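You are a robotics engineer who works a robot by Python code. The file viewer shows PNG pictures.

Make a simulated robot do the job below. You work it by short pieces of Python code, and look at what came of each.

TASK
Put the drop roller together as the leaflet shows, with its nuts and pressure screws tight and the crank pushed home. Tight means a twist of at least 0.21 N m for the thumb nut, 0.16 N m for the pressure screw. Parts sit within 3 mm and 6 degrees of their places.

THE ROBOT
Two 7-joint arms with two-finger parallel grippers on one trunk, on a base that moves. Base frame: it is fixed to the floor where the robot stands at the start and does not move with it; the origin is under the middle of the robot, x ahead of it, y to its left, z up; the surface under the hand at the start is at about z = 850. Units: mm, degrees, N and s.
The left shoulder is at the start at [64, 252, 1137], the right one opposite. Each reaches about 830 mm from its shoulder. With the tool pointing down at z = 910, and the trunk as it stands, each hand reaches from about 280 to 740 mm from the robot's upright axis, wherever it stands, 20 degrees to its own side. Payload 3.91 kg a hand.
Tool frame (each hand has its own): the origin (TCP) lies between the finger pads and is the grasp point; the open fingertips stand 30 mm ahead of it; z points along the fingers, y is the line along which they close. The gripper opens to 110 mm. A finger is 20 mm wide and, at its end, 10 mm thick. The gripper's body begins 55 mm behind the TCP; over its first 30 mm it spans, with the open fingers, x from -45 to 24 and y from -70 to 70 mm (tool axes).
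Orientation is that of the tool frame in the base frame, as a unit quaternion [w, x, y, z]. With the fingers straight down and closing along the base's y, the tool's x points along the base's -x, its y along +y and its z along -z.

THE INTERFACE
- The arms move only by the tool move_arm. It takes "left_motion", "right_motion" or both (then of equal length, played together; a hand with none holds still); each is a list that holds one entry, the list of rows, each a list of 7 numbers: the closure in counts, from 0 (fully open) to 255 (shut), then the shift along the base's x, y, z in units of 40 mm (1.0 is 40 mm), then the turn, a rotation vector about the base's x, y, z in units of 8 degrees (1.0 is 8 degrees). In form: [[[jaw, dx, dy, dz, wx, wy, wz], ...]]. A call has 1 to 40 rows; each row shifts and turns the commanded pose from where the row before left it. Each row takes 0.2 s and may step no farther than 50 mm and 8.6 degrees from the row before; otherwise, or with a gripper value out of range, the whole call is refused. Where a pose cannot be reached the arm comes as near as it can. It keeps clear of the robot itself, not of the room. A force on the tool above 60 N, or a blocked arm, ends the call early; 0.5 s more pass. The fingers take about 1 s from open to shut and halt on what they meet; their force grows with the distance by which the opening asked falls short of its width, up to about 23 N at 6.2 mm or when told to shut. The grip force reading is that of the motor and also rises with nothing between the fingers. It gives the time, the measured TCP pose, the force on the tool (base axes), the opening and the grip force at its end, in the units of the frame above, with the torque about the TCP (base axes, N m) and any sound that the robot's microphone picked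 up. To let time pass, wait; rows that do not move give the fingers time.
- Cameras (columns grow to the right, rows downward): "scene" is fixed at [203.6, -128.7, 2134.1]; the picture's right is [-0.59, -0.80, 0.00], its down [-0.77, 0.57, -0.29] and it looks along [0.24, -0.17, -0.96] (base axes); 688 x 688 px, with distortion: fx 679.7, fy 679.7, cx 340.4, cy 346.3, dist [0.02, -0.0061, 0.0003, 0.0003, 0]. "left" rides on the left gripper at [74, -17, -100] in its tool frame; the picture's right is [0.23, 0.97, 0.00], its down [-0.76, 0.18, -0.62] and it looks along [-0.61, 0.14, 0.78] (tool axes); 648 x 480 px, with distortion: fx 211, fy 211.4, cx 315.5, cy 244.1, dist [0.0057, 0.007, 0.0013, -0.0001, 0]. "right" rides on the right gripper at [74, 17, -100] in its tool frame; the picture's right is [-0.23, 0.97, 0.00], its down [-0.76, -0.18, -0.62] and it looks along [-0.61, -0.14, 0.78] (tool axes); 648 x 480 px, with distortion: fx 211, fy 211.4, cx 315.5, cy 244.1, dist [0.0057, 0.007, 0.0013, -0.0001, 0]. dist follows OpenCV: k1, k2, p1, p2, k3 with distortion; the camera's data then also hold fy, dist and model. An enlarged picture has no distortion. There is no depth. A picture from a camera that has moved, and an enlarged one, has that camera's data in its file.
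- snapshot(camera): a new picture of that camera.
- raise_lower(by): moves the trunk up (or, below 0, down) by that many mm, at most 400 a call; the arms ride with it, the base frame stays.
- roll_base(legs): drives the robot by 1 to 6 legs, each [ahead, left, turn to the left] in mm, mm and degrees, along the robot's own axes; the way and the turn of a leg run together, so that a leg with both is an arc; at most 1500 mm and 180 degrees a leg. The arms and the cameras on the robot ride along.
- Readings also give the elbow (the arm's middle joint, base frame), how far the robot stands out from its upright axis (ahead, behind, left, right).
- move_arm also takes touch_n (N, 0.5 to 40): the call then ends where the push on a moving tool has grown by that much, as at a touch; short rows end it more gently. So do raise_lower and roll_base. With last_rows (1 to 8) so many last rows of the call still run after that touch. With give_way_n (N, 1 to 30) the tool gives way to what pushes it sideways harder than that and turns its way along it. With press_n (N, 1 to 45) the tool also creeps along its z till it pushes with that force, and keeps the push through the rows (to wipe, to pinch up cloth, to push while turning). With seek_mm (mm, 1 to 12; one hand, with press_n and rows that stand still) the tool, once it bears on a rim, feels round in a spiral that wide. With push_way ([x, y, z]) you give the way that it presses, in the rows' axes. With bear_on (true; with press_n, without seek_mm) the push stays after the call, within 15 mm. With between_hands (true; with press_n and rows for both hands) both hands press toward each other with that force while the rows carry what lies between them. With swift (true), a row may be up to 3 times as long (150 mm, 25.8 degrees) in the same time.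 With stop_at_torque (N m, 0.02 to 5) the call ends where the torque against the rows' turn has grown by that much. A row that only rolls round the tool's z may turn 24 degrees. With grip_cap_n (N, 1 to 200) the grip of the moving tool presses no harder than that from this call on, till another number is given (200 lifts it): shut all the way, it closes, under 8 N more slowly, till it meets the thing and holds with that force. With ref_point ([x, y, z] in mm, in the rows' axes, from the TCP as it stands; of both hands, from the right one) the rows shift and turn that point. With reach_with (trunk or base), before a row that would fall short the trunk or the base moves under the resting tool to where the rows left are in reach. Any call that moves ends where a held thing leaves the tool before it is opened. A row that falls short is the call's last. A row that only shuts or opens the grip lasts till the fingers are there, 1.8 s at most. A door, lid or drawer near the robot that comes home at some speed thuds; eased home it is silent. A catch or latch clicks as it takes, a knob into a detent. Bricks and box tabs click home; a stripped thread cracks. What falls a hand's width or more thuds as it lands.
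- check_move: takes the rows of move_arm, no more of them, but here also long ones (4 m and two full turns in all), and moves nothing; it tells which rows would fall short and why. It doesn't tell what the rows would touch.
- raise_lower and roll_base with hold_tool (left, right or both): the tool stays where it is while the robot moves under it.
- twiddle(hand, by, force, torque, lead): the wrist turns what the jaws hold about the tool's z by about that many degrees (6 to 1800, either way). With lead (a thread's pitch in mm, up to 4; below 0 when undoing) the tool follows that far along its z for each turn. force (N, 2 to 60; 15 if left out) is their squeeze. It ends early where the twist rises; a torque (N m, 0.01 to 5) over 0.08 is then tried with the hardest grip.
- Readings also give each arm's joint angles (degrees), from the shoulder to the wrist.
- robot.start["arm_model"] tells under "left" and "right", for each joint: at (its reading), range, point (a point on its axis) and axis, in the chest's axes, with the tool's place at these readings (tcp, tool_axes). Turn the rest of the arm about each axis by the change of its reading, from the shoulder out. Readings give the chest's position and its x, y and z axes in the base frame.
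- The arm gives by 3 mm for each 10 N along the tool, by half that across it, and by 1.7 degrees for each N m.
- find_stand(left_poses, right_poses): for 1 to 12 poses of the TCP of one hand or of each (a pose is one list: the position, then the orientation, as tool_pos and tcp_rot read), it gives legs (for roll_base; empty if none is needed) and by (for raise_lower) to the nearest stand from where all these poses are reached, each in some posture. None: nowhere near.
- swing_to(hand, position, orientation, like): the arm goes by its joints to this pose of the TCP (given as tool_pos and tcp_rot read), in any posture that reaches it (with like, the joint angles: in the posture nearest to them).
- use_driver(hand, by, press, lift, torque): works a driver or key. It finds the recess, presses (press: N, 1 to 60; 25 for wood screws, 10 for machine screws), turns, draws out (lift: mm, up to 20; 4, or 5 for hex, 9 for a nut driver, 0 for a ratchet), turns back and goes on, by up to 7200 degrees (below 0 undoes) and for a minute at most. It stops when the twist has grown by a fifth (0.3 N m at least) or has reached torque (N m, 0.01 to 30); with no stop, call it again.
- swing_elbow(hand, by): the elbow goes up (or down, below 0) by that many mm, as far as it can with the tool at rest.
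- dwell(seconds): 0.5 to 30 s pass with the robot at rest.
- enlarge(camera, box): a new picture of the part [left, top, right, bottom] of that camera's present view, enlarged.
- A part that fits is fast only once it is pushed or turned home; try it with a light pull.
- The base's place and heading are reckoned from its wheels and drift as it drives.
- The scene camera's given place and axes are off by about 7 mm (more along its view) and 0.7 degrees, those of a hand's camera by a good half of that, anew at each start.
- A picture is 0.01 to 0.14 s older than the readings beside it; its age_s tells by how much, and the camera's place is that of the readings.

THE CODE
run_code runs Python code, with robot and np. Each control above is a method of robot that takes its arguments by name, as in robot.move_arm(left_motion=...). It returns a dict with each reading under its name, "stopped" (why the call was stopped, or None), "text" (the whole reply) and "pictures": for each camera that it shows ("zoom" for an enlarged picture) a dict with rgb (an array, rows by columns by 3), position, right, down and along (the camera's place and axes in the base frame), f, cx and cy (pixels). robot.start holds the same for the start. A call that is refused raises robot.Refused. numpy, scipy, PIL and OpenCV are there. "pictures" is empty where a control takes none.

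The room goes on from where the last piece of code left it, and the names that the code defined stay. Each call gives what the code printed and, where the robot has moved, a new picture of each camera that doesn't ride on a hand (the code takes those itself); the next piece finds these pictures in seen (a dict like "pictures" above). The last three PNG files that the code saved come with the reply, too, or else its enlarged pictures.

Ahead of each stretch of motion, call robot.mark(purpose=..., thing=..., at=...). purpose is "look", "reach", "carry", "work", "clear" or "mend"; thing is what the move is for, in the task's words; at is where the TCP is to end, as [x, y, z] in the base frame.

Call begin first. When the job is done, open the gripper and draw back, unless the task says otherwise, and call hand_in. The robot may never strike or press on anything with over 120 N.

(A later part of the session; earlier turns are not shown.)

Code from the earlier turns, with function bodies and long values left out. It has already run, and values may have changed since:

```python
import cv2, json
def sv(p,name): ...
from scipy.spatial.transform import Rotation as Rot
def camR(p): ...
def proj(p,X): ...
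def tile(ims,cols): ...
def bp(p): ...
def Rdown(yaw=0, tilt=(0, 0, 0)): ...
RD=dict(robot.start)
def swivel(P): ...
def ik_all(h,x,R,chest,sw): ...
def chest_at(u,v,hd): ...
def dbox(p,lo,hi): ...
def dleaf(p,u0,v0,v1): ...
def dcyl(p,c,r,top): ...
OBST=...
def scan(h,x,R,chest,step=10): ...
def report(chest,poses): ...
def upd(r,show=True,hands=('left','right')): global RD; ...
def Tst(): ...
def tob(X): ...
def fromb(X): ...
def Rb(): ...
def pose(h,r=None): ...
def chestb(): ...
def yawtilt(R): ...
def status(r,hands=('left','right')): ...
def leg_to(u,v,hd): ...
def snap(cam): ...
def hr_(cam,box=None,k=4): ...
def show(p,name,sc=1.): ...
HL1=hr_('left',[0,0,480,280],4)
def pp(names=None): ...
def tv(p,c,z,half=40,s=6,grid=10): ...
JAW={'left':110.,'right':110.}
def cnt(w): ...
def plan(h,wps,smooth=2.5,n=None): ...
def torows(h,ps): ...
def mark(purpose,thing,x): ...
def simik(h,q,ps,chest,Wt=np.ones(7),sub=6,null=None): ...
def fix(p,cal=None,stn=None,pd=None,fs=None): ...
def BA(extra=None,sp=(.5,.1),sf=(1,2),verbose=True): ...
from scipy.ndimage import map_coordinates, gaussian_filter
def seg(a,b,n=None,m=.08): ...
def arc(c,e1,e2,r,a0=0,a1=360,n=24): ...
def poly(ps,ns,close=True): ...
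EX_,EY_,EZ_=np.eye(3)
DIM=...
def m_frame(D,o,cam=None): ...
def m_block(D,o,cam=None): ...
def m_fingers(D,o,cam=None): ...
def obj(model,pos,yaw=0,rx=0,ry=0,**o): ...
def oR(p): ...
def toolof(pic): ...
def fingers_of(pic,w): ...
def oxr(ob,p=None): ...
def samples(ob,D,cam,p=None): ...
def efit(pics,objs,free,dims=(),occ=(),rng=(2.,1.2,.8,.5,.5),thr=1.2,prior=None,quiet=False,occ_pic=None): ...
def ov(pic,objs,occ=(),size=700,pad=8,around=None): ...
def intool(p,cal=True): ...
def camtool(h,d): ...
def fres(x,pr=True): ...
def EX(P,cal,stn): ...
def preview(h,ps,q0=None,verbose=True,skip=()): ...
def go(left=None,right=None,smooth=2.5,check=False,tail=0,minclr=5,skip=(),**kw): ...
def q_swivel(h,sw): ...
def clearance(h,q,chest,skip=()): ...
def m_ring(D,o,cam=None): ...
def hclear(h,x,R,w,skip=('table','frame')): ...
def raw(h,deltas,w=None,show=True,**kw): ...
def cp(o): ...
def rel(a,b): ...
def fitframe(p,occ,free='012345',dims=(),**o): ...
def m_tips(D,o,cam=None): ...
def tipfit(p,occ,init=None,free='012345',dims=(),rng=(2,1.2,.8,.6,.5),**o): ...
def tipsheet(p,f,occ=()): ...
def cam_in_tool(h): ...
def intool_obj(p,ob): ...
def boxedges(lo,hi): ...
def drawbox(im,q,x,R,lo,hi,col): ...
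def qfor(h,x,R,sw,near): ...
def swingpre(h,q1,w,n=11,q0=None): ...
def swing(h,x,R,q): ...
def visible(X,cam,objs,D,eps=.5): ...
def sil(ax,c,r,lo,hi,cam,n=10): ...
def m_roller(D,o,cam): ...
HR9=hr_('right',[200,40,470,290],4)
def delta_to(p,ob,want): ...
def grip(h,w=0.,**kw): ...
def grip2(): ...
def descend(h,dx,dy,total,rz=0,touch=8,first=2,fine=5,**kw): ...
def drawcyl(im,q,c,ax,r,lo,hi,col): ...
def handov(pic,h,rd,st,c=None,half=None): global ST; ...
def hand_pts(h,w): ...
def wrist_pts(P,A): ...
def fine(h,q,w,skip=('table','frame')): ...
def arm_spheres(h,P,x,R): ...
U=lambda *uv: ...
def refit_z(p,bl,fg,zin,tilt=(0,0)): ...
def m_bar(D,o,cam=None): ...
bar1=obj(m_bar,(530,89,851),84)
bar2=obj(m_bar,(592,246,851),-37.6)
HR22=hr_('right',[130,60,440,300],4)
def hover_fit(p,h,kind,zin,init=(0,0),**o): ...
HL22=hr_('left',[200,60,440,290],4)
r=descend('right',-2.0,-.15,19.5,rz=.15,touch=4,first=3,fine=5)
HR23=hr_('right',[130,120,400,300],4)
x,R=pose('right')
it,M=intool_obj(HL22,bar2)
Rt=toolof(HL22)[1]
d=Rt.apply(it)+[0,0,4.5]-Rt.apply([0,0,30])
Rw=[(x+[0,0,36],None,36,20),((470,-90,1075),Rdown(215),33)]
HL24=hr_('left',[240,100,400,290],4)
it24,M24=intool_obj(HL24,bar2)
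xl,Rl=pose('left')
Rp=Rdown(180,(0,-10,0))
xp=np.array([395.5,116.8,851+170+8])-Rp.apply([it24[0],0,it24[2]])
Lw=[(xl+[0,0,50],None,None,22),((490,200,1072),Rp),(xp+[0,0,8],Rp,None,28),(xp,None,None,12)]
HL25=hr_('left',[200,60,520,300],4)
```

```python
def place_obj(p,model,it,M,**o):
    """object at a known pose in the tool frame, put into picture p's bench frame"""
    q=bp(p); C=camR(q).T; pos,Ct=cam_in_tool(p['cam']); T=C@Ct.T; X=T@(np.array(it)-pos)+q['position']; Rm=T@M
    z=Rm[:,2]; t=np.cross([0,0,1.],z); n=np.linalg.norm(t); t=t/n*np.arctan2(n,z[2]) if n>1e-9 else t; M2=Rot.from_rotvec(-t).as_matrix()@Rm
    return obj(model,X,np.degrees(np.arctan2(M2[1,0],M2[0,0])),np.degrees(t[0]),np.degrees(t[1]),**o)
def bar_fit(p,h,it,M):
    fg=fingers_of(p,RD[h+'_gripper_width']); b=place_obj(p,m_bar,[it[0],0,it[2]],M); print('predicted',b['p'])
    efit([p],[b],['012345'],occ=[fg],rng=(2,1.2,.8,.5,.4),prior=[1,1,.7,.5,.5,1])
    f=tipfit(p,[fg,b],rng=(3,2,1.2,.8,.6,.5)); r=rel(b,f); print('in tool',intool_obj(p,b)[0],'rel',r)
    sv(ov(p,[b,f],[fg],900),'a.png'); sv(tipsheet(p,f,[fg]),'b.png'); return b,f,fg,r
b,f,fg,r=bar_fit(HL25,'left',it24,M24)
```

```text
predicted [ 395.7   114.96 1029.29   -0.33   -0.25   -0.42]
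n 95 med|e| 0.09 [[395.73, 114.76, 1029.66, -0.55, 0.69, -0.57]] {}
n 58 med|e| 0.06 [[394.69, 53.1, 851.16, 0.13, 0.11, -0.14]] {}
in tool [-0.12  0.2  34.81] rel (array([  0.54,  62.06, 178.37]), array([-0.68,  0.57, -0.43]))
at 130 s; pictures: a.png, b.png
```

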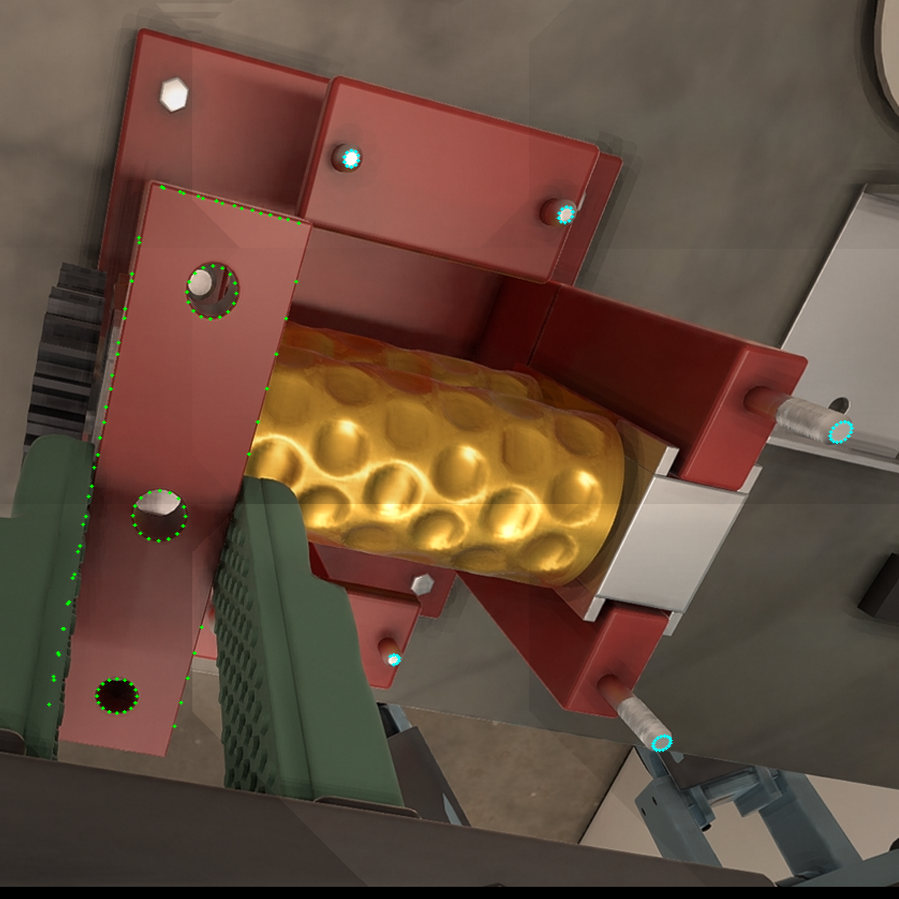

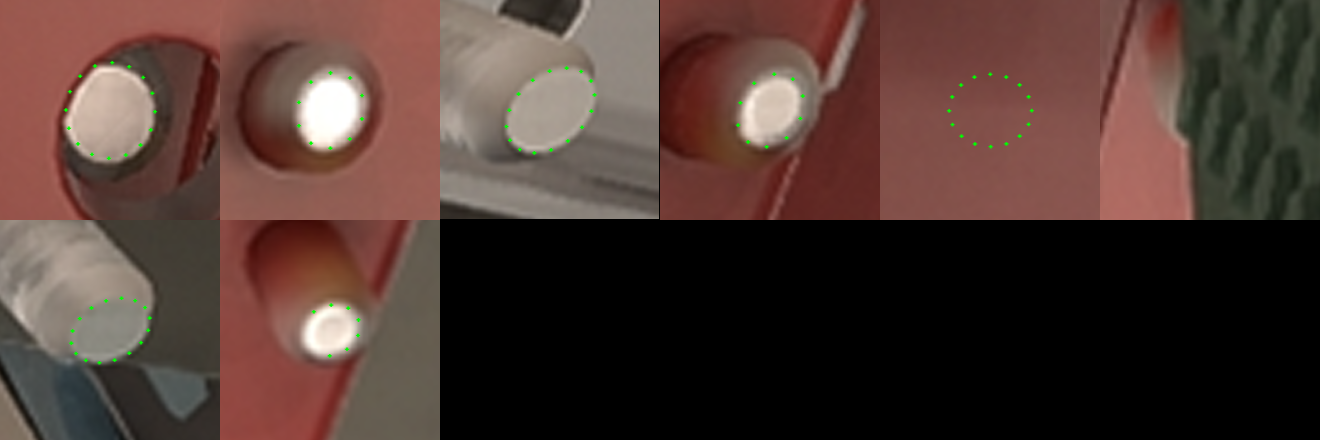

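```python
mark('carry','cap bar',pose('left')[0]+[-.5,0,-34])
r=descend('left',-.55,.05,35.5,rz=.43,touch=5,first=4,fine=5)
```

```text
t 132.2 stopped: None {"left joints allow a turn about the tool's z of": [210.0, -130.0]}
 l pos [ 390.   117.8 1030.4] yaw -179.97 tilt [ -0.03 -10.2 ] w 23.8 gf 22.8 F [0.29 0.34 2.2 ] T [0.07 0.19 0.  ] 
    q [122.2, 37.4, -82.3, 116.7, -87.3, 90.1, 39.8] sw 93 elb [ 105.  290. 1170.] (67, 'lwallE')
went down 33.9 of 35.5
at 132 s; pictures: scene
```

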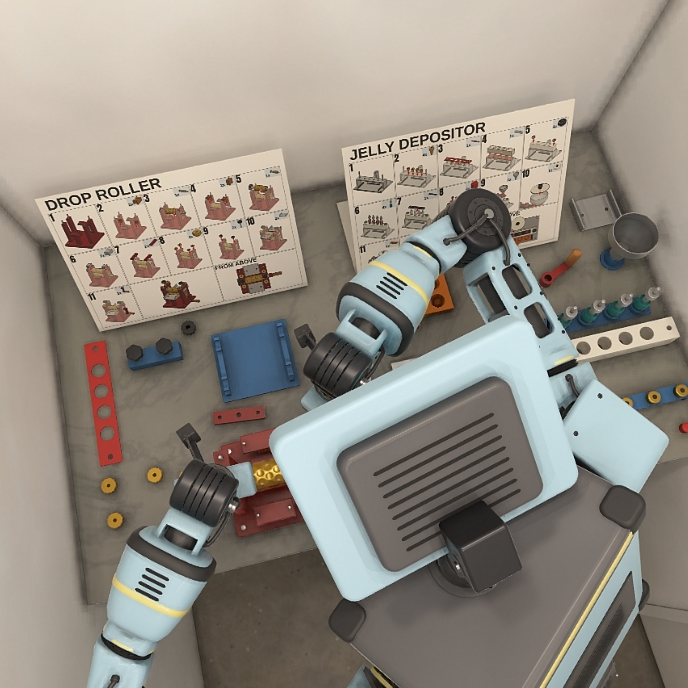

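```python
xl,Rl=pose('left'); mark('clear','cap bar',xl+[0,0,40]); raw('left',[(0,0,.8),(0,0,0),(0,0,0)],w=36)
y1=83.65-180; ax1=np.array([-np.sin(np.radians(y1)),np.cos(np.radians(y1)),0]); R1=Rdown(y1,-ax1*15); print(R1.apply([0,0,-190]))
lng=np.array([np.cos(np.radians(83.65)),np.sin(np.radians(83.65)),0])
x1=np.array([529.6,90,850.5])+5*lng+[0,0,5.2]-R1.apply([0,0,30]); print(x1,hclear('right',x1,R1,33,skip=('table',)))
Lw=[(xl+[0,0,36],None,36,22),((393,250,1060),Rdown(150),44),((393.5,342,985),Rdown(115),44),((393.5,342,935),None,None,25)]
Rw=[((520,20,1075),R1,33),(x1+[6,0,110],R1,33,30),(x1+[0,0,45],R1,33,22)]
ps=go(Lw,Rw,check=True,smooth=2); print(min(hclear('right',p[0],p[1],33,skip=('table',))[0] for p in ps['right']),min(hclear('left',p[0],p[1],44,skip=('table','frame','gears'))[0] for p in ps['left']))
mark('reach','cap bar',x1); go(Lw,Rw,smooth=2)
HR26=hr_('right',[220,70,420,300],4); bar1['p'][:3]=(529.6,90,850); efit([HR26],[bar1],['0125'],occ=[fingers_of(HR26,33)],rng=(3,2,1.2,.8,.6,.4))
HL26=hr_('left',[200,60,440,270],4); sv(tile([ov(HR26,[bar1],[fingers_of(HR26,33)],800,60),HL26['rgb']],2),'a.png')
```

```text
t 133.6 stopped: None {'left_mean force': [0.13, -0.3, -0.04], 'right_mean force': [-0.13, -0.01, -0.02], "left joints allow a turn about the tool's z of": [210.0, -130.0]}
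 l pos [ 389.64  117.1  1029.5 ] yaw -179.97 tilt [ -0.15 -10.22] w 35.5 gf 0.1 F [0.49 0.64 0.2 ] T [-0.01 -0.03  0.02] 
    q [122.1, 37.4, -82.3, 116.8, -87.4, 89.9, 39.8] sw 93 elb [ 105.  290. 1169.] (67, 'lwallE')
[  5.44  48.87 183.53]
[531.01 102.69 884.68] [(11.8, 'shelf'), (24.4, 'frame'), (51.5, 'gears')]
 pre l: 16 rows; min clr (14, 'lwall6') row 13 ; margins [45, 60, 60, 27, 71, 13, 104] err 0.0 ; end q [113, 41, -87, 78, -93, 91, -68] sw 92
 pre r: 16 rows; min clr (61, 'frame9') row 15 ; margins [42, 18, 56, 26, 76, 1, 78] err 0.0 ; end q [114, -5, -91, 52, -88, 103, 14] sw -91
every row is in reach
(21.0, 'shelf') (21.3, 'lwall')
 pre l: 16 rows; min clr (14, 'lwall6') row 13 ; margins [45, 60, 60, 27, 71, 13, 104] err 0.0 ; end q [113, 41, -87, 78, -93, 91, -68] sw 92
 pre r: 16 rows; min clr (61, 'frame9') row 15 ; margins [42, 18, 56, 26, 76, 1, 78] err 0.0 ; end q [114, -5, -91, 52, -88, 103, 14] sw -91
t 137.2 stopped: None {"left joints allow a turn about the tool's z of": [100.0, -240.0], "right joints allow a turn about the tool's z of": [160.0, -180.0]}
 l pos [393.73 340.94 935.3 ] yaw 115.07 tilt [ 0.21 -0.08] w 43.4 gf 0.0 F [-0.27 -0.66 -0.2 ] T [ 0.   -0.01  0.01] 
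    q [112.8, 40.8, -86.4, 78.3, -93.1, 90.4, -67.5] sw 93 elb [  88.  296. 1123.] (15, 'lwall6')
 r pos [531.13 103.86 927.7 ] yaw -96.45 tilt [-14.99   1.44] w 33.8 gf 0.0 F [ 0.09 -0.72  0.1 ] T [ 0.01  0.04 -0.03] 
    q [120.8, -6.3, -105.5, 51.0, -73.6, 95.2, 12.0] sw -74 elb [ 538. -153. 1155.] (61, 'frame9')
n 120 med|e| 0.08 [[528.84, 89.94, 850.85, 0.0, 0.0, 83.72]] {}
at 137 s; pictures: scene, a.png
```

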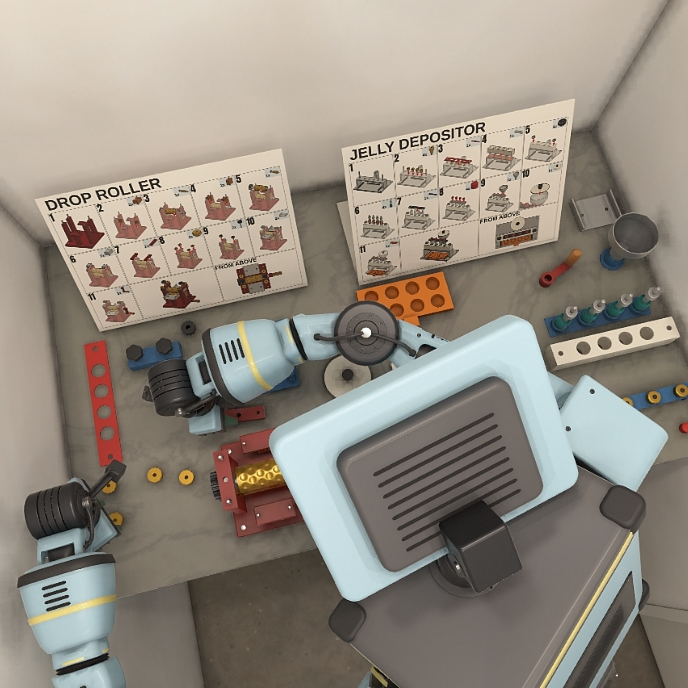

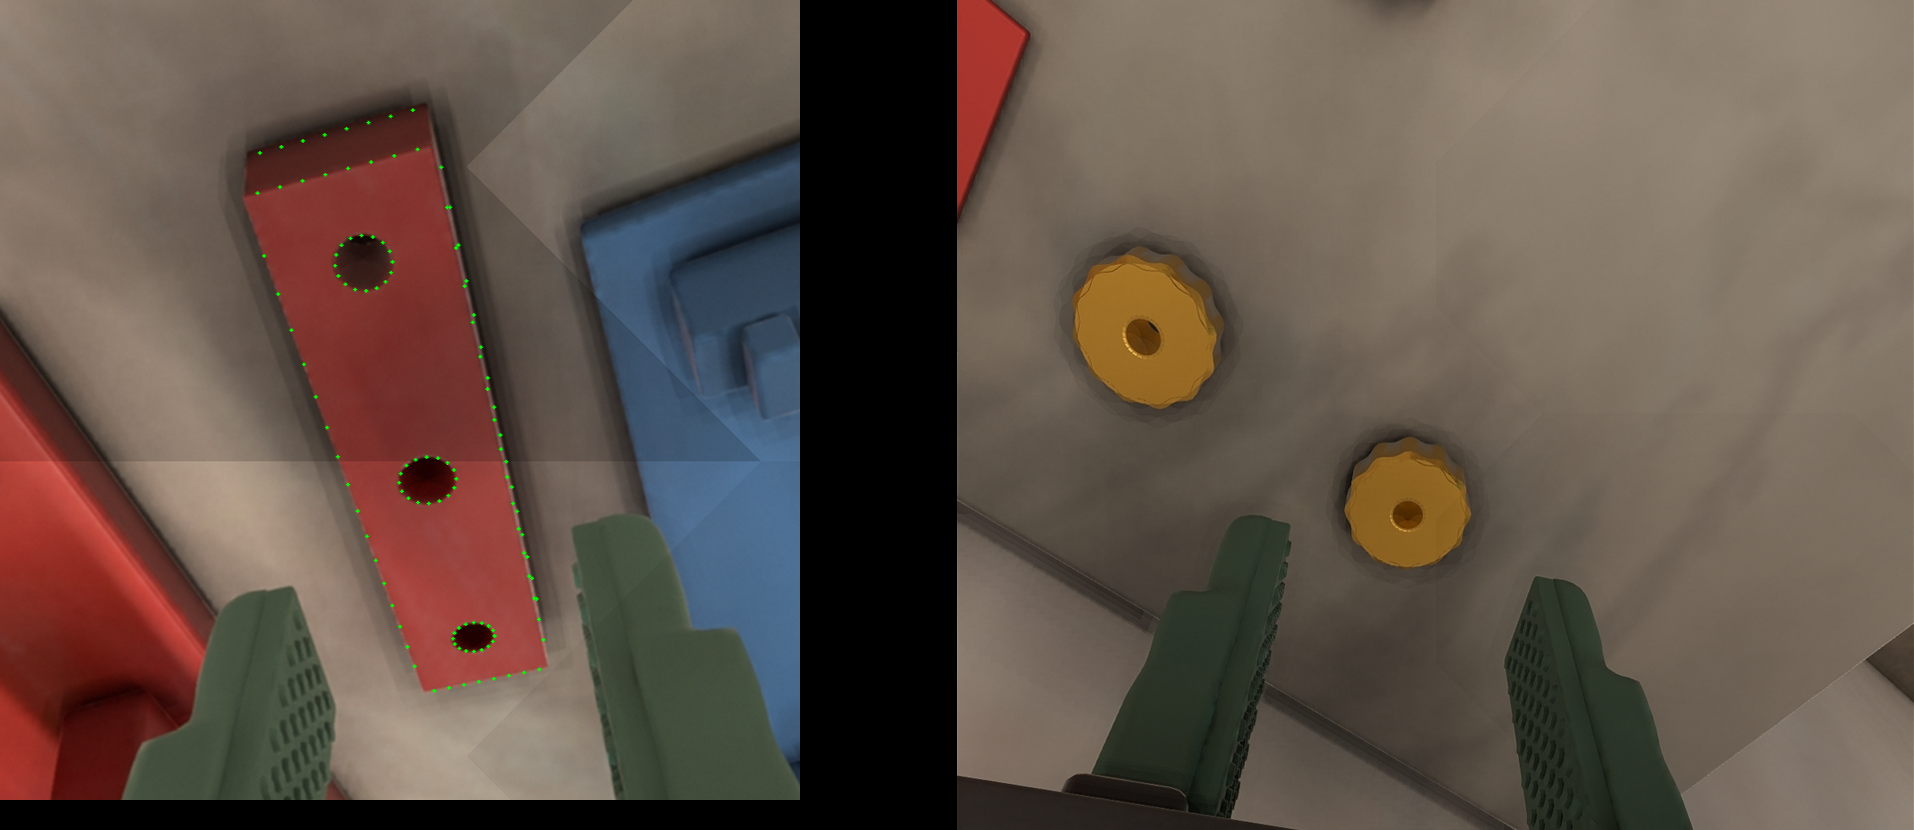

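```python
x,R=pose('right'); it,M=intool_obj(HR26,bar1); Rt=toolof(HR26)[1]; d=Rt.apply(it)+5*lng+[0,0,5.2]-Rt.apply([0,0,30]); print(d,hclear('right',x+d,R,33,skip=('table',)))
go(right=[(x+d*[1,1,.35],None,None,16),(x+d,None,None,12)],smooth=2)
HR27=hr_('right',[240,100,400,290],4); efit([HR27],[bar1],['0125'],occ=[fingers_of(HR27,33)],rng=(3,2,1.2,.8,.6,.4)); it27,M27=intool_obj(HR27,bar1); print(it27,M27); assert abs(it27[1])<4
grip('right'); assert 20<RD['right_gripper_width']<26
x,R=pose('right'); Rp=Rdown(0,(0,-15,0)); print(Rp.as_matrix()@M27); xp=np.array([395.5,-7.2,851+170+8])-Rp.apply([it27[0],0,it27[2]]); print(xp)
Rw=[(x+[5,0,70],None,None,22),(x+[10,-10,190],Rdown(-80,Rot.from_euler('z',16,degrees=True).apply(-ax1*15))),(xp+[0,0,14],Rp,None,30),(xp,None,None,12)]
ps=go(right=Rw,check=True,smooth=2)
bp_=np.array([[a,b_,c] for a in np.linspace(-48,48,13) for b_ in(-12,12) for c in(0,10)])@M27.T+it27
print([(round(float(dbox(p[1].apply(bp_)+p[0],[350,-22,850],[445,130,1021.5]).min())),round(float(OBST['shelf'](p[1].apply(bp_)+p[0]).min())),hclear('right',p[0],p[1],24,skip=('table',))[0][0]) for p in ps['right']])
DIM.update(nr=13.4,na=.5,nh=11.,ni=3.3)
def m_nut(D,o,cam=None):
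    N=o.get('N',14); t=np.linspace(0,2*np.pi,84,endpoint=False); r=D['nr']+D['na']*np.cos(N*t); dr=-D['na']*N*np.sin(N*t); E=[]
    for z in(D['nh']-.7,.7):
        P=np.c_[r*np.cos(t),r*np.sin(t),np.full(len(t),z)]; T=np.c_[dr*np.cos(t)-r*np.sin(t),dr*np.sin(t)+r*np.cos(t),0*t]; E.append((P,T/np.linalg.norm(T,axis=1)[:,None]))
    E.append(arc((0,0,D['nh']),EX_,EY_,D['ni'],n=30)); return E,[('cyl',2,(0,0),D['nr'],0,D['nh'])]
im=tv(HL26,(393.5,342),861,18,20,0); sv(tile([im,tv(HL26,(457,345),861,18,20,0)],2),'a.png')
```

```text
[ -2.29  -2.22 -43.41] [(10.4, 'shelf'), (22.0, 'frame'), (49.0, 'gears')]
 pre r: 6 rows; min clr (49, 'frame9') row 4 ; margins [49, 16, 40, 49, 89, 20, 159] err 0.0 ; end q [117, -7, -107, 51, -75, 92, 12] sw -74
t 138.7 stopped: None {"right joints allow a turn about the tool's z of": [160.0, -180.0]}
 r pos [530.07 102.   882.8 ] yaw -96.45 tilt [-14.99   1.44] w 33.8 gf 0.0 F [-0.43  1.01  0.  ] T [-0.    0.03  0.02] 
    q [116.8, -6.5, -107.3, 50.9, -75.7, 91.6, 12.2] sw -74 elb [ 538. -152. 1131.] (51, 'frame9')
n 119 med|e| 0.10 [[529.06, 89.26, 850.46, 0.0, 0.0, 83.74]] {}
[-2.82 -0.06 35.38] [[ 0.97 -0.01 -0.26]
 [-0.   -1.    0.01]
 [-0.26 -0.   -0.97]]
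t 139.3 stopped: None {'left_mean force': [-0.27, -0.06, -0.08], 'right_mean force': [0.14, -0.18, 0.01], "right joints allow a turn about the tool's z of": [160.0, -180.0]}
 r pos [528.98 100.46 883.3 ] yaw -96.55 tilt [-14.93   1.54] w 23.4 gf 22.8 F [ 0.18  0.08 -0.1 ] T [0.01 0.03 0.01] 
    q [116.8, -6.5, -107.2, 50.9, -75.7, 91.6, 12.3] sw -74 elb [ 537. -152. 1132.] (51, 'frame9')
[[-1.    0.    0.  ]
 [-0.   -1.    0.01]
 [ 0.    0.01  1.  ]]
[ 383.62   -7.2  1062.45]
 pre r: 21 rows; min clr (50, 'frame9') row 0 ; margins [32, 17, 40, 35, 86, 9, 136] err 0.0 ; end q [137, 5, -89, 109, -78, 98, -36] sw -75
every row is in reach
[(66, 36, 11.2), (67, 37, 23.6), (69, 39, 25.2), (71, 41, 26.7), (75, 46, 31.2), (78, 62, 48.6), (76, 87, 63.1), (70, 103, 66.7), (56, 103, 59.4), (40, 100, 47.5), (27, 99, 36.8), (20, 100, 28.2), (20, 100, 23.6), (20, 100, 23.5), (20, 100, 23.8), (21, 101, 24.1), (21, 101, 24.4), (21, 102, 24.4), (17, 98, 20.2), (10, 92, 13.9), (7, 89, 10.9)]
at 139 s; pictures: scene, a.png
```

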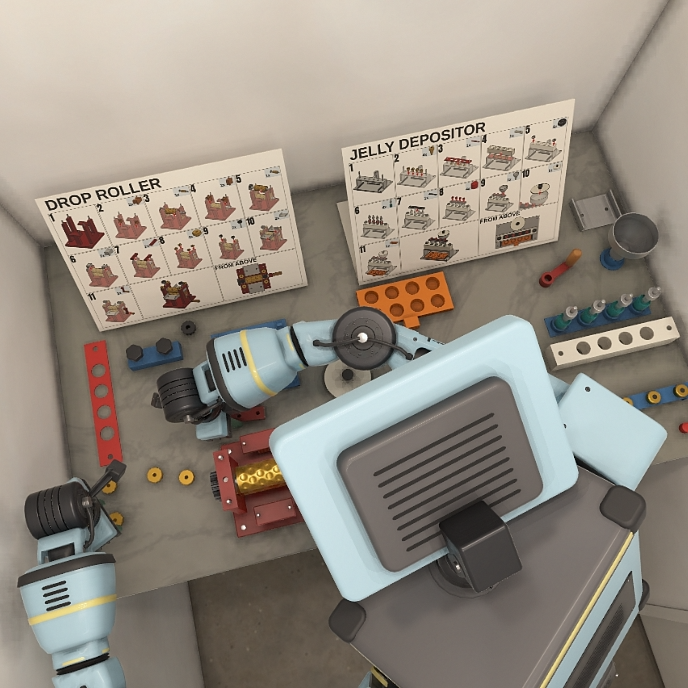

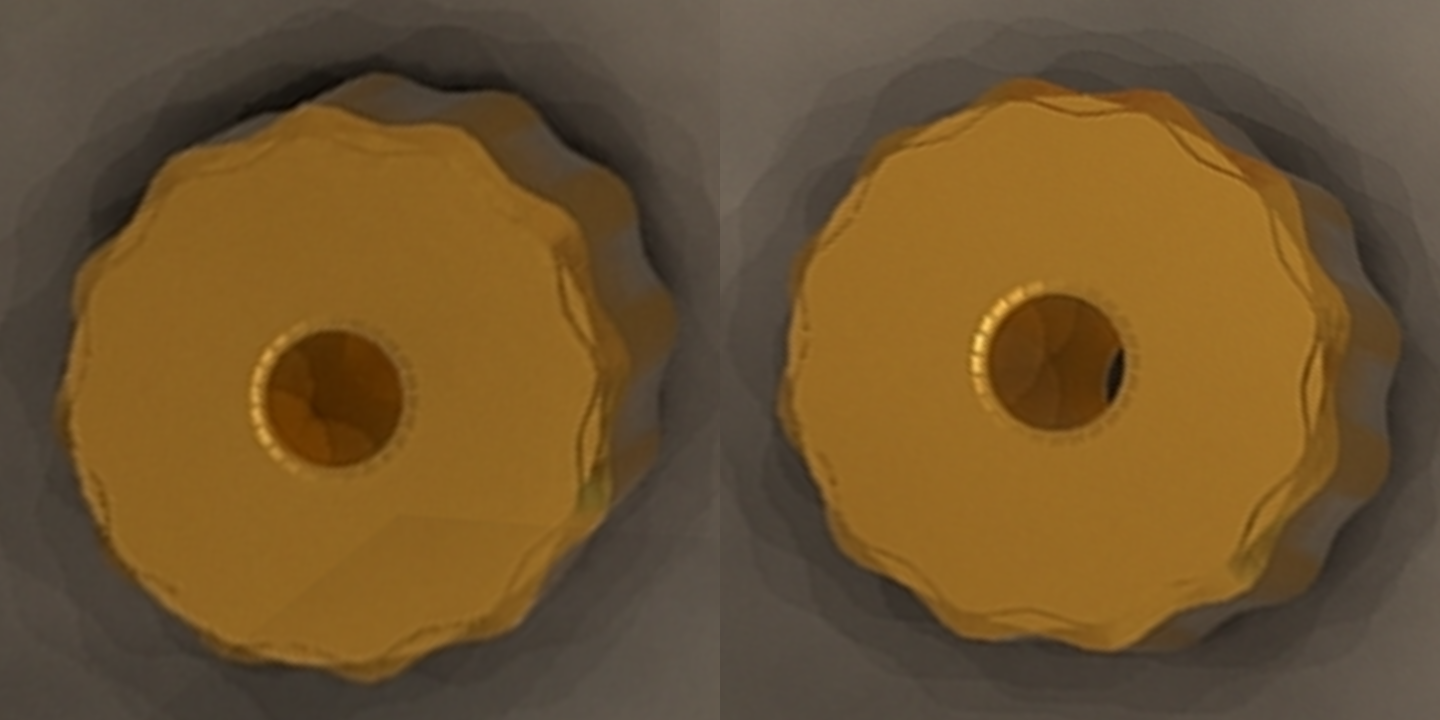

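```python
DIM.update(nr=13.65,na=.45,nh=12.,ni=3.4)
def nut_fit(p,xyz,occ,free='0125',dims=(),yaw=None):
    best=None
    for y in ((0,10,20) if yaw is None else (yaw,)):
        n=obj(m_nut,xyz,y,N=12); efit([p],[n],['015'],occ=occ,rng=(2.5,1.5,1,.6),quiet=True,prior=[3,3,10]); 
        q=bp(p); X,_=samples(n,DIM,q['position']); uv=proj(q,X[visible(X,q['position'],[n]+list(occ),DIM)])
        if 'gm' not in p: p['gm']=np.sqrt(sum(cv2.Sobel(p['sm'][...,c],cv2.CV_32F,1,0)**2+cv2.Sobel(p['sm'][...,c],cv2.CV_32F,0,1)**2 for c in range(3)))
        s=map_coordinates(p['gm'],[uv[:,1],uv[:,0]],order=1).mean()
        if best is None or s>best[0]: best=(s,n)
    n=best[1]; efit([p],[n],[free],occ=occ,dims=dims,rng=(.8,.6,.4,.4)); return n
fgl=fingers_of(HL26,44); n4=nut_fit(HL26,(391.8,343.2,849.5),[fgl],free='015',dims=('nr','na','nh','ni')); n4=nut_fit(HL26,n4['p'][:3],[fgl],yaw=n4['p'][5]); print(intool_obj(HL26,n4)[0])
im1=ov(HL26,[n4],[fgl],500)
d=delta_to(HL26,n4,(0,0,33)); print(d); xl,Rl=pose('left')
Lw=[(xl+d*[1,1,.4],None,None,18),(xl+d,None,None,14)]
mark('carry','cap bar',xp); go(Lw,Rw,smooth=2)
HL28=hr_('left',[250,140,390,260],4); fgl=fingers_of(HL28,44); n4=nut_fit(HL28,n4['p'][:3],[fgl],yaw=n4['p'][5]); print(intool_obj(HL28,n4)[0]); sv(tile([im1,ov(HL28,[n4],[fgl],500)],2),'c.png')
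HR28=hr_('right',[210,50,540,300],4); b,f,fg,r=bar_fit(HR28,'right',it27,M27)
```

```text
n 149 med|e| 0.06 [[391.28, 343.75, 849.5, 0.0, 0.0, 6.1]] {'nr': 14.21, 'na': 0.41, 'nh': 10.14, 'ni': 3.45}
n 149 med|e| 0.06 [[391.29, 343.74, 849.53, 0.0, 0.0, 6.11]] {}
[-4.4   1.23 85.46]
[ -2.91   3.66 -52.45]
 pre l: 21 rows; min clr (13, 'lwall6') row 9 ; margins [57, 64, 59, 66, 68, 24, 103] err 0.0 ; end q [108, 41, -88, 77, -96, 85, -69] sw 91
 pre r: 21 rows; min clr (50, 'frame9') row 0 ; margins [32, 17, 40, 35, 86, 9, 136] err 0.0 ; end q [137, 5, -89, 109, -78, 98, -36] sw -75
t 143.8 stopped: None {"left joints allow a turn about the tool's z of": [100.0, -240.0], "right joints allow a turn about the tool's z of": [220.0, -130.0]}
 l pos [389.47 344.57 882.9 ] yaw 115.07 tilt [ 0.21 -0.08] w 43.4 gf 0.0 F [-0.08 -0.58 -0.6 ] T [0.   0.02 0.  ] 
    q [108.1, 40.6, -87.7, 76.8, -95.6, 85.2, -68.5] sw 91 elb [  87.  295. 1100.] (13, 'lwall6')
 r pos [ 383.4    -7.07 1064.9 ] yaw 0.05 tilt [  0.14 -14.51] w 23.4 gf 23.3 F [-0.57 -0.46 -2.3 ] T [ 0.03 -0.01  0.01] 
    q [140.9, 4.9, -91.8, 109.3, -75.8, 94.1, -37.3] sw -71 elb [ 562. -216. 1275.] (119, 'jelly0')
n 155 med|e| 0.06 [[391.3, 343.26, 850.89, 0.0, 0.0, 5.88]] {}
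[ 0.92  0.39 31.55]
predicted [ 395.95   -6.44 1031.28   -0.21    0.44 -179.83]
n 88 med|e| 0.10 [[396.46, -6.67, 1030.72, -0.46, 0.31, -179.93]] {}
n 57 med|e| 0.10 [[396.98, 54.74, 853.27, -0.02, -0.1, -0.23]] {}
in tool [-3.18 -0.23 36.06] rel (array([  0.03, -61.46, 177.44]), array([  -0.64,   -0.7 , -179.7 ]))
at 144 s; pictures: scene, c.png, a.png, b.png
```

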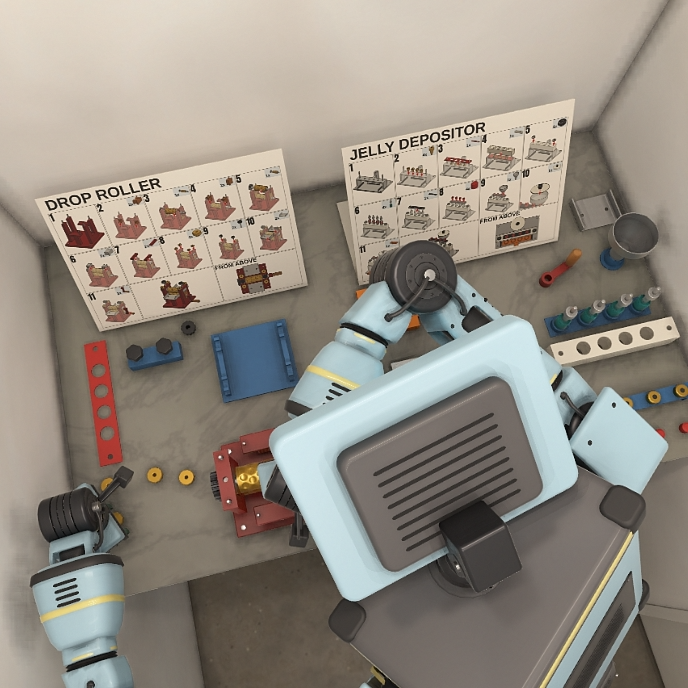

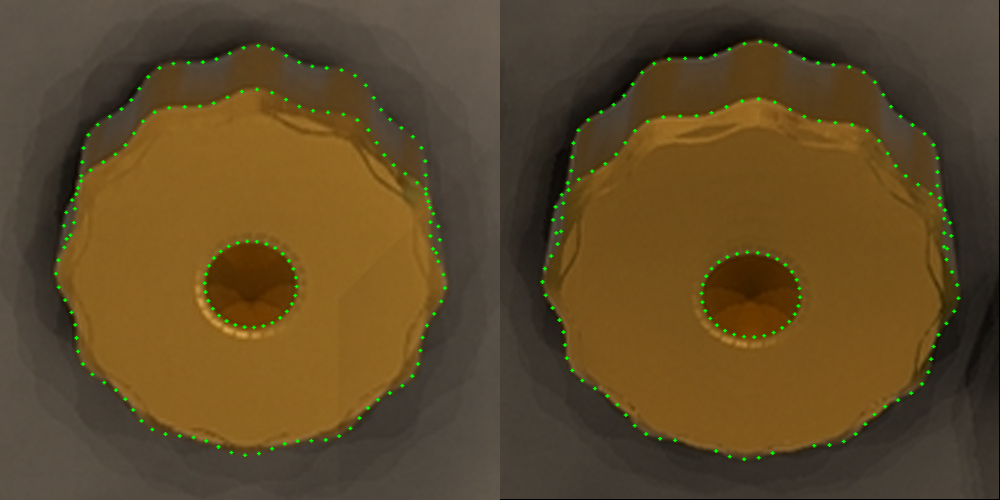

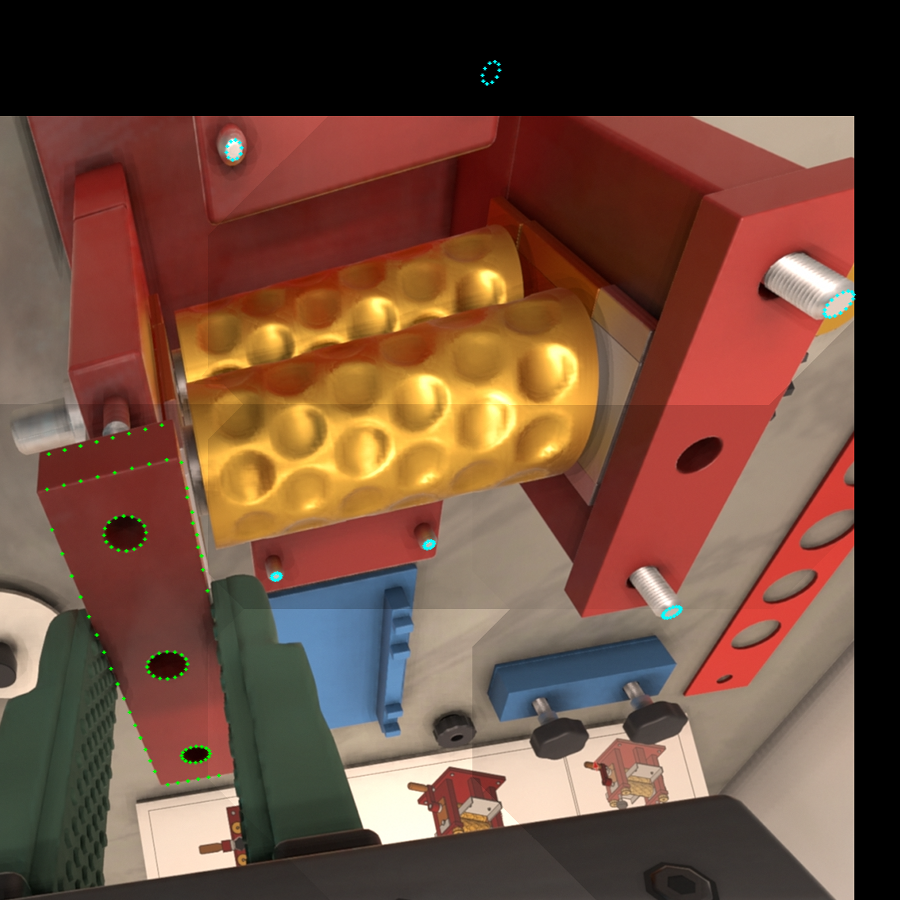

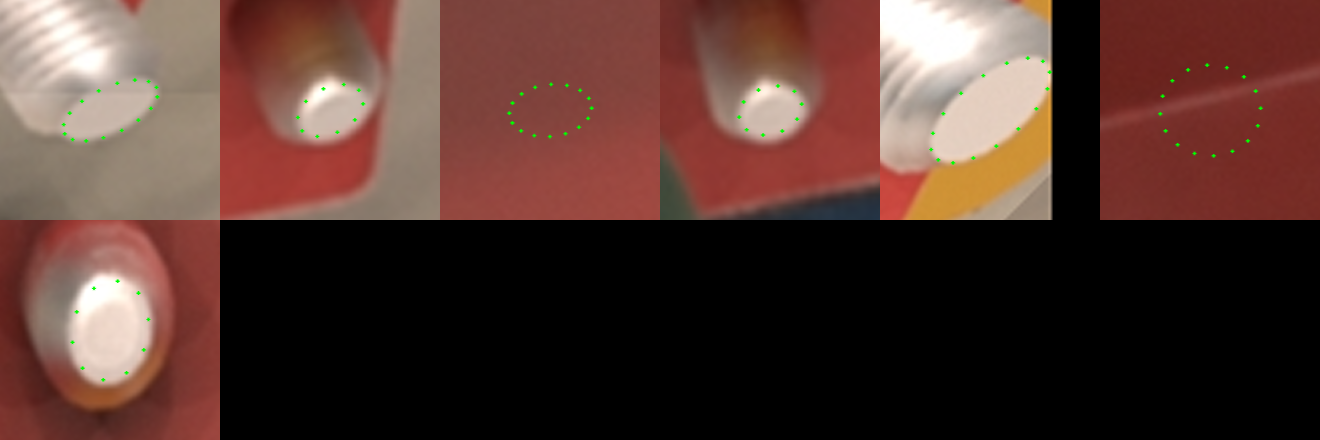

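```python
r=descend('right',0.1,-.62,34.2,rz=-.3,touch=5,first=4,fine=5)
```

```text
t 146.8 stopped: stopped in row 11 (right hand): the force on the tool changed by as much as was asked; the commanded pose now lies on the row's line, as far along as the tool got {"right joints allow a turn about the tool's z of": [210.0, -130.0], 'stopped in row 11 (right hand)': "the force on the tool changed by as much as was asked; the commanded pose now lies on the row's line, as far along as the tool got"}
 r pos [ 382.8    -6.68 1031.  ] yaw 0.03 tilt [ -0.09 -15.15] w 23.4 gf 22.5 F [ 0.4  0.6 -0.1] T [ 0.    0.04 -0.02] 
    q [138.1, 4.3, -94.8, 111.0, -79.5, 92.0, -35.3] sw -71 elb [ 565. -209. 1259.] (103, 'frame9')
went down 33.9 of 34.2
at 147 s; pictures: scene
```

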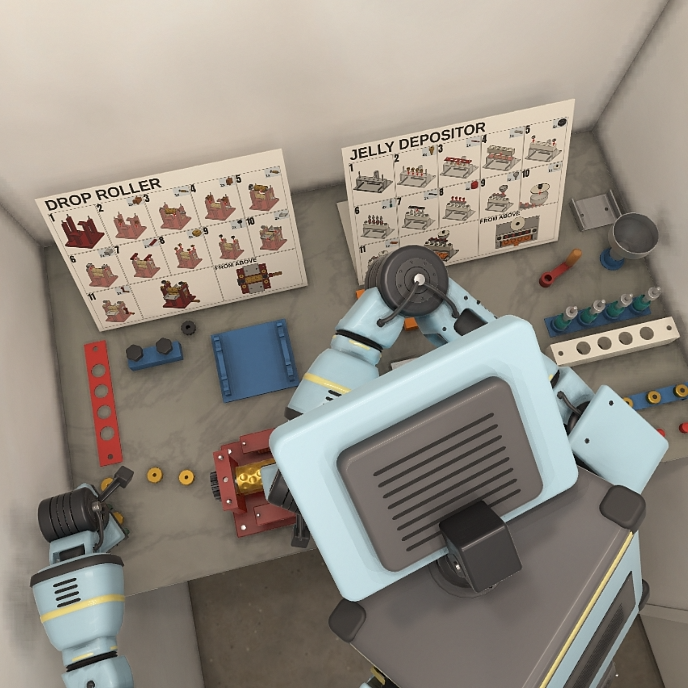

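```python
x,R=pose('right'); mark('clear','cap bar',(570,-190,1070)); JAW.update(left=0.,right=36.)
upd(robot.move_arm(left_motion=[[[255,0,0,0,0,0,0]]*3],right_motion=[[[cnt(36),0,0,0,0,0,0]]*3])); assert 25<RD['left_gripper_width']<30
xl,Rl=pose('left'); FRL=np.array([395.2,54.0,851.])
STUD=dict(FL=(-36,62.1),BL=(36,62.1),FR=(-36,-62.1),BR=(36,-62.1))
xp=FRL+[*STUD['FL'],170+7+32.4]
Lw=[(xl+[0,-3,50],None,None,24),((375,220,1070),Rdown(165)),(xp+[0,0,9],Rdown(180),None,28),(xp,None,None,12)]
Rw=[(x+[0,0,42],None,36,22),((570,-190,1070),Rdown(0),36)]
mark('carry','thumb nut',xp); go(Lw,Rw,smooth=2)
def nut_hover(p,stud,zin=32.4,occ=(),**o):
    fg=fingers_of(p,RD['left_gripper_width']); x,R=toolof(p); n0=place_obj(p,m_nut,[0,0,zin],np.diag([1.,-1,-1]),N=12)
    n=nut_fit(p,n0['p'][:3],[fg]); f=tipfit(p,[fg,n]+list(occ),rng=(3,2,1.2,.8,.6,.5),**o); off=rel(n,f)[0]-[*STUD[stud],170]
    print('in tool',intool_obj(p,n)[0],'off stud tip',off); sv(ov(p,[n,f],[fg],900),'a.png'); sv(tipsheet(p,f,[fg,n]),'b.png'); return n,f,fg,off
HL29=hr_('left',[210,30,530,270],4); n,f,fg,off=nut_hover(HL29,'FL')
```

```text
t 147.8 stopped: None {'left_mean force': [0.05, 0.26, -0.25], 'right_mean force': [-0.34, 0.15, 0.04], "left joints allow a turn about the tool's z of": [100.0, -240.0], "right joints allow a turn about the tool's z of": [210.0, -130.0]}
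 l pos [389.55 344.38 882.8 ] yaw 115.07 tilt [ 0.21 -0.08] w 26.6 gf 23.1 F [-0.1  0.5 -0.2] T [0.   0.   0.02] 
    q [108.1, 40.6, -87.8, 76.8, -95.6, 85.2, -68.5] sw 91 elb [  87.  295. 1100.] (13, 'lwall6')
 r pos [ 382.89   -6.64 1031.  ] yaw 0.03 tilt [ -0.2  -15.18] w 35.6 gf 0.0 F [0.83 0.35 0.4 ] T [-0.01 -0.02  0.01] 
    q [138.1, 4.3, -94.8, 111.0, -79.5, 92.0, -35.3] sw -71 elb [ 565. -209. 1259.] (103, 'frame9')
 pre l: 16 rows; min clr (14, 'lwall6') row 0 ; margins [44, 59, 59, 30, 69, 12, 104] err 0.0 ; end q [126, 36, -81, 114, -77, 100, 40] sw 93
 pre r: 16 rows; min clr (100, 'jelly1') row 15 ; margins [29, 27, 53, 18, 85, 17, 102] err 0.0 ; end q [136, 56, -89, 125, -71, 98, -70] sw -90
t 151.4 stopped: None {"left joints allow a turn about the tool's z of": [210.0, -130.0], "right joints allow a turn about the tool's z of": [250.0, -100.0]}
 l pos [ 358.94  116.26 1060.5 ] yaw 179.90 tilt [-0.2  -0.16] w 26.6 gf 22.6 F [ 0.16 -0.37  0.1 ] T [-0.01  0.01 -0.02] 
    q [126.1, 36.4, -80.8, 114.4, -76.8, 99.9, 39.6] sw 92 elb [ 107.  287. 1190.] (69, 'lwallE')
 r pos [ 570.48 -191.71 1069.  ] yaw 0.01 tilt [0.2  0.16] w 35.6 gf 0.1 F [ 0.21  0.52 -0.3 ] T [ 0.03 -0.01 -0.01] 
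    q [135.6, 56.5, -88.5, 124.8, -71.2, 97.9, -70.2] sw -90 elb [ 647. -486. 1207.] (100, 'jelly1')
n 128 med|e| 0.08 [[360.44, 115.11, 1029.16, 0.0, 0.0, 10.59]] {}
n 88 med|e| 0.05 [[395.12, 54.13, 851.51, 0.17, 0.1, -0.06]] {}
in tool [ 0.71  0.49 31.61] off stud tip [ 0.97 -0.61  7.41]
at 151 s; pictures: scene, a.png, b.png
```

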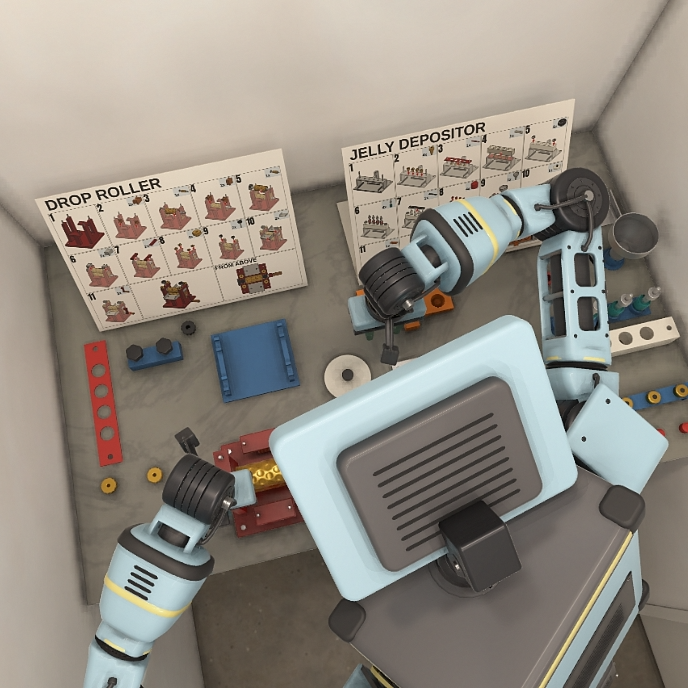

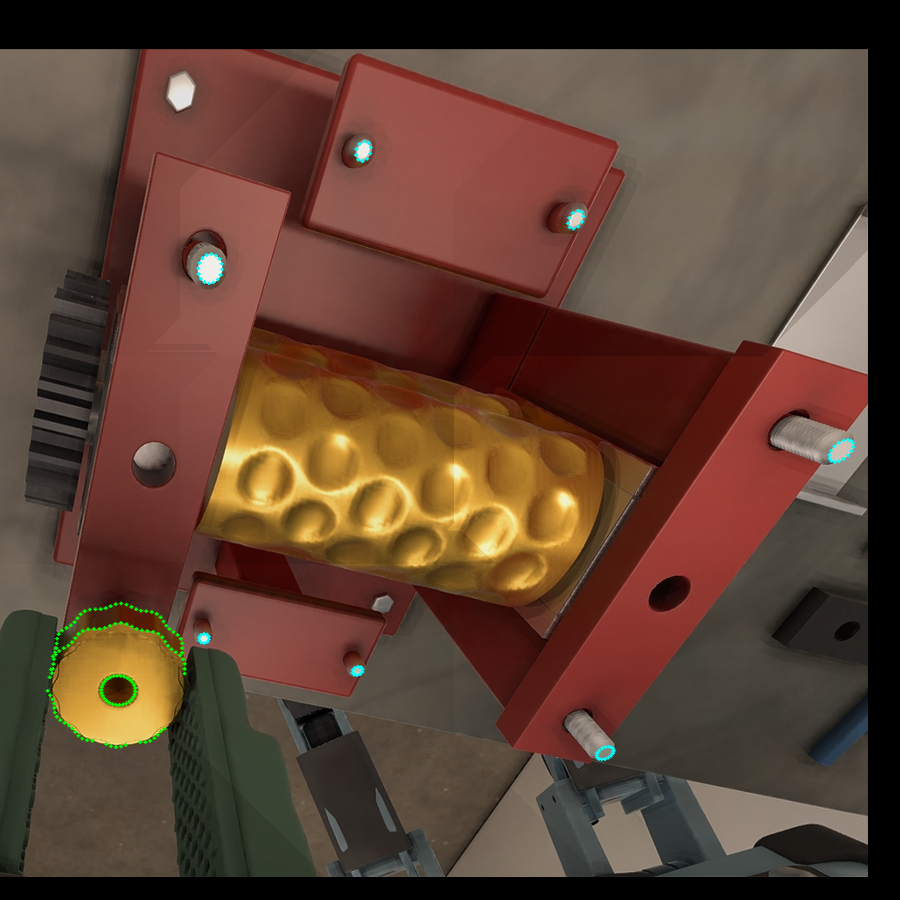

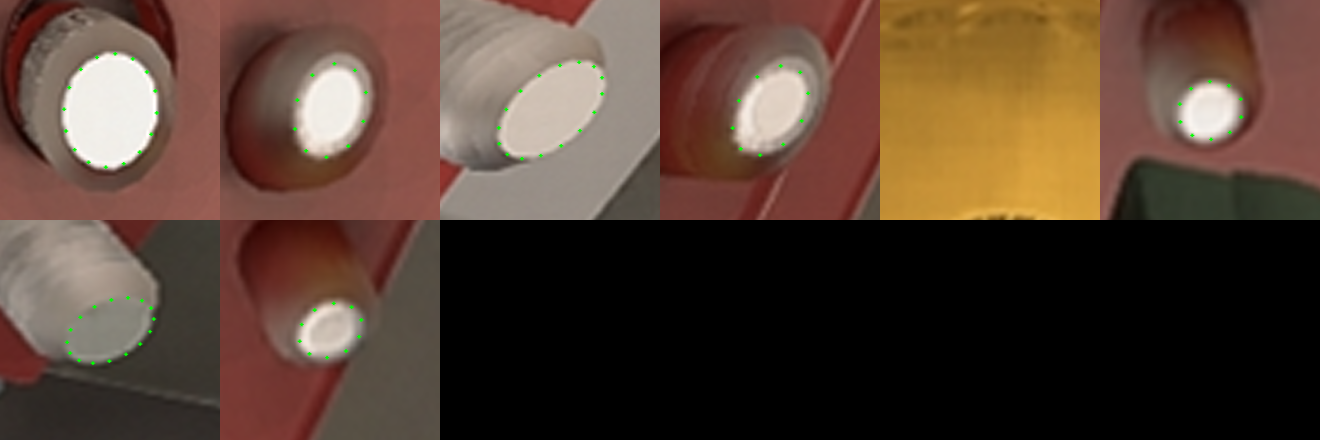

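```python
mark('carry','thumb nut',pose('left')[0]+[-.6,.5,-10])
z0=pose('left')[0][2]
r=raw('left',[(-.6,.5,-3),(0,0,-2.5)]+[(0,0,-1.2)]*14,touch_n=4); print(z0-pose('left')[0][2])
HL30=hr_('left',[210,30,530,270],4); n,f,fg,off=nut_hover(HL30,'FL')
```

```text
t 152.7 stopped: stopped in row 4 (left hand): the force on the tool changed by as much as was asked; the commanded pose now lies on the row's line, as far along as the tool got {"left joints allow a turn about the tool's z of": [210.0, -130.0], 'stopped in row 4 (left hand)': "the force on the tool changed by as much as was asked; the commanded pose now lies on the row's line, as far along as the tool got"}
 l pos [ 358.23  117.15 1055.  ] yaw 179.90 tilt [-0.18 -0.27] w 26.6 gf 22.8 F [ 0.37  0.16 -0.2 ] T [-0.    0.01  0.04] 
    q [125.5, 36.6, -81.0, 114.8, -77.4, 99.5, 39.6] sw 93 elb [ 107.  288. 1187.] (69, 'lwallE')
5.5
n 131 med|e| 0.07 [[359.76, 115.56, 1024.67, 0.0, 0.0, 11.52]] {}
n 72 med|e| 0.05 [[394.23, 53.8, 852.4, 0.09, 0.23, -0.1]] {}
in tool [ 0.76  0.45 31.58] off stud tip [ 0.73 -0.12  2.03]
at 153 s; pictures: scene, a.png, b.png
```

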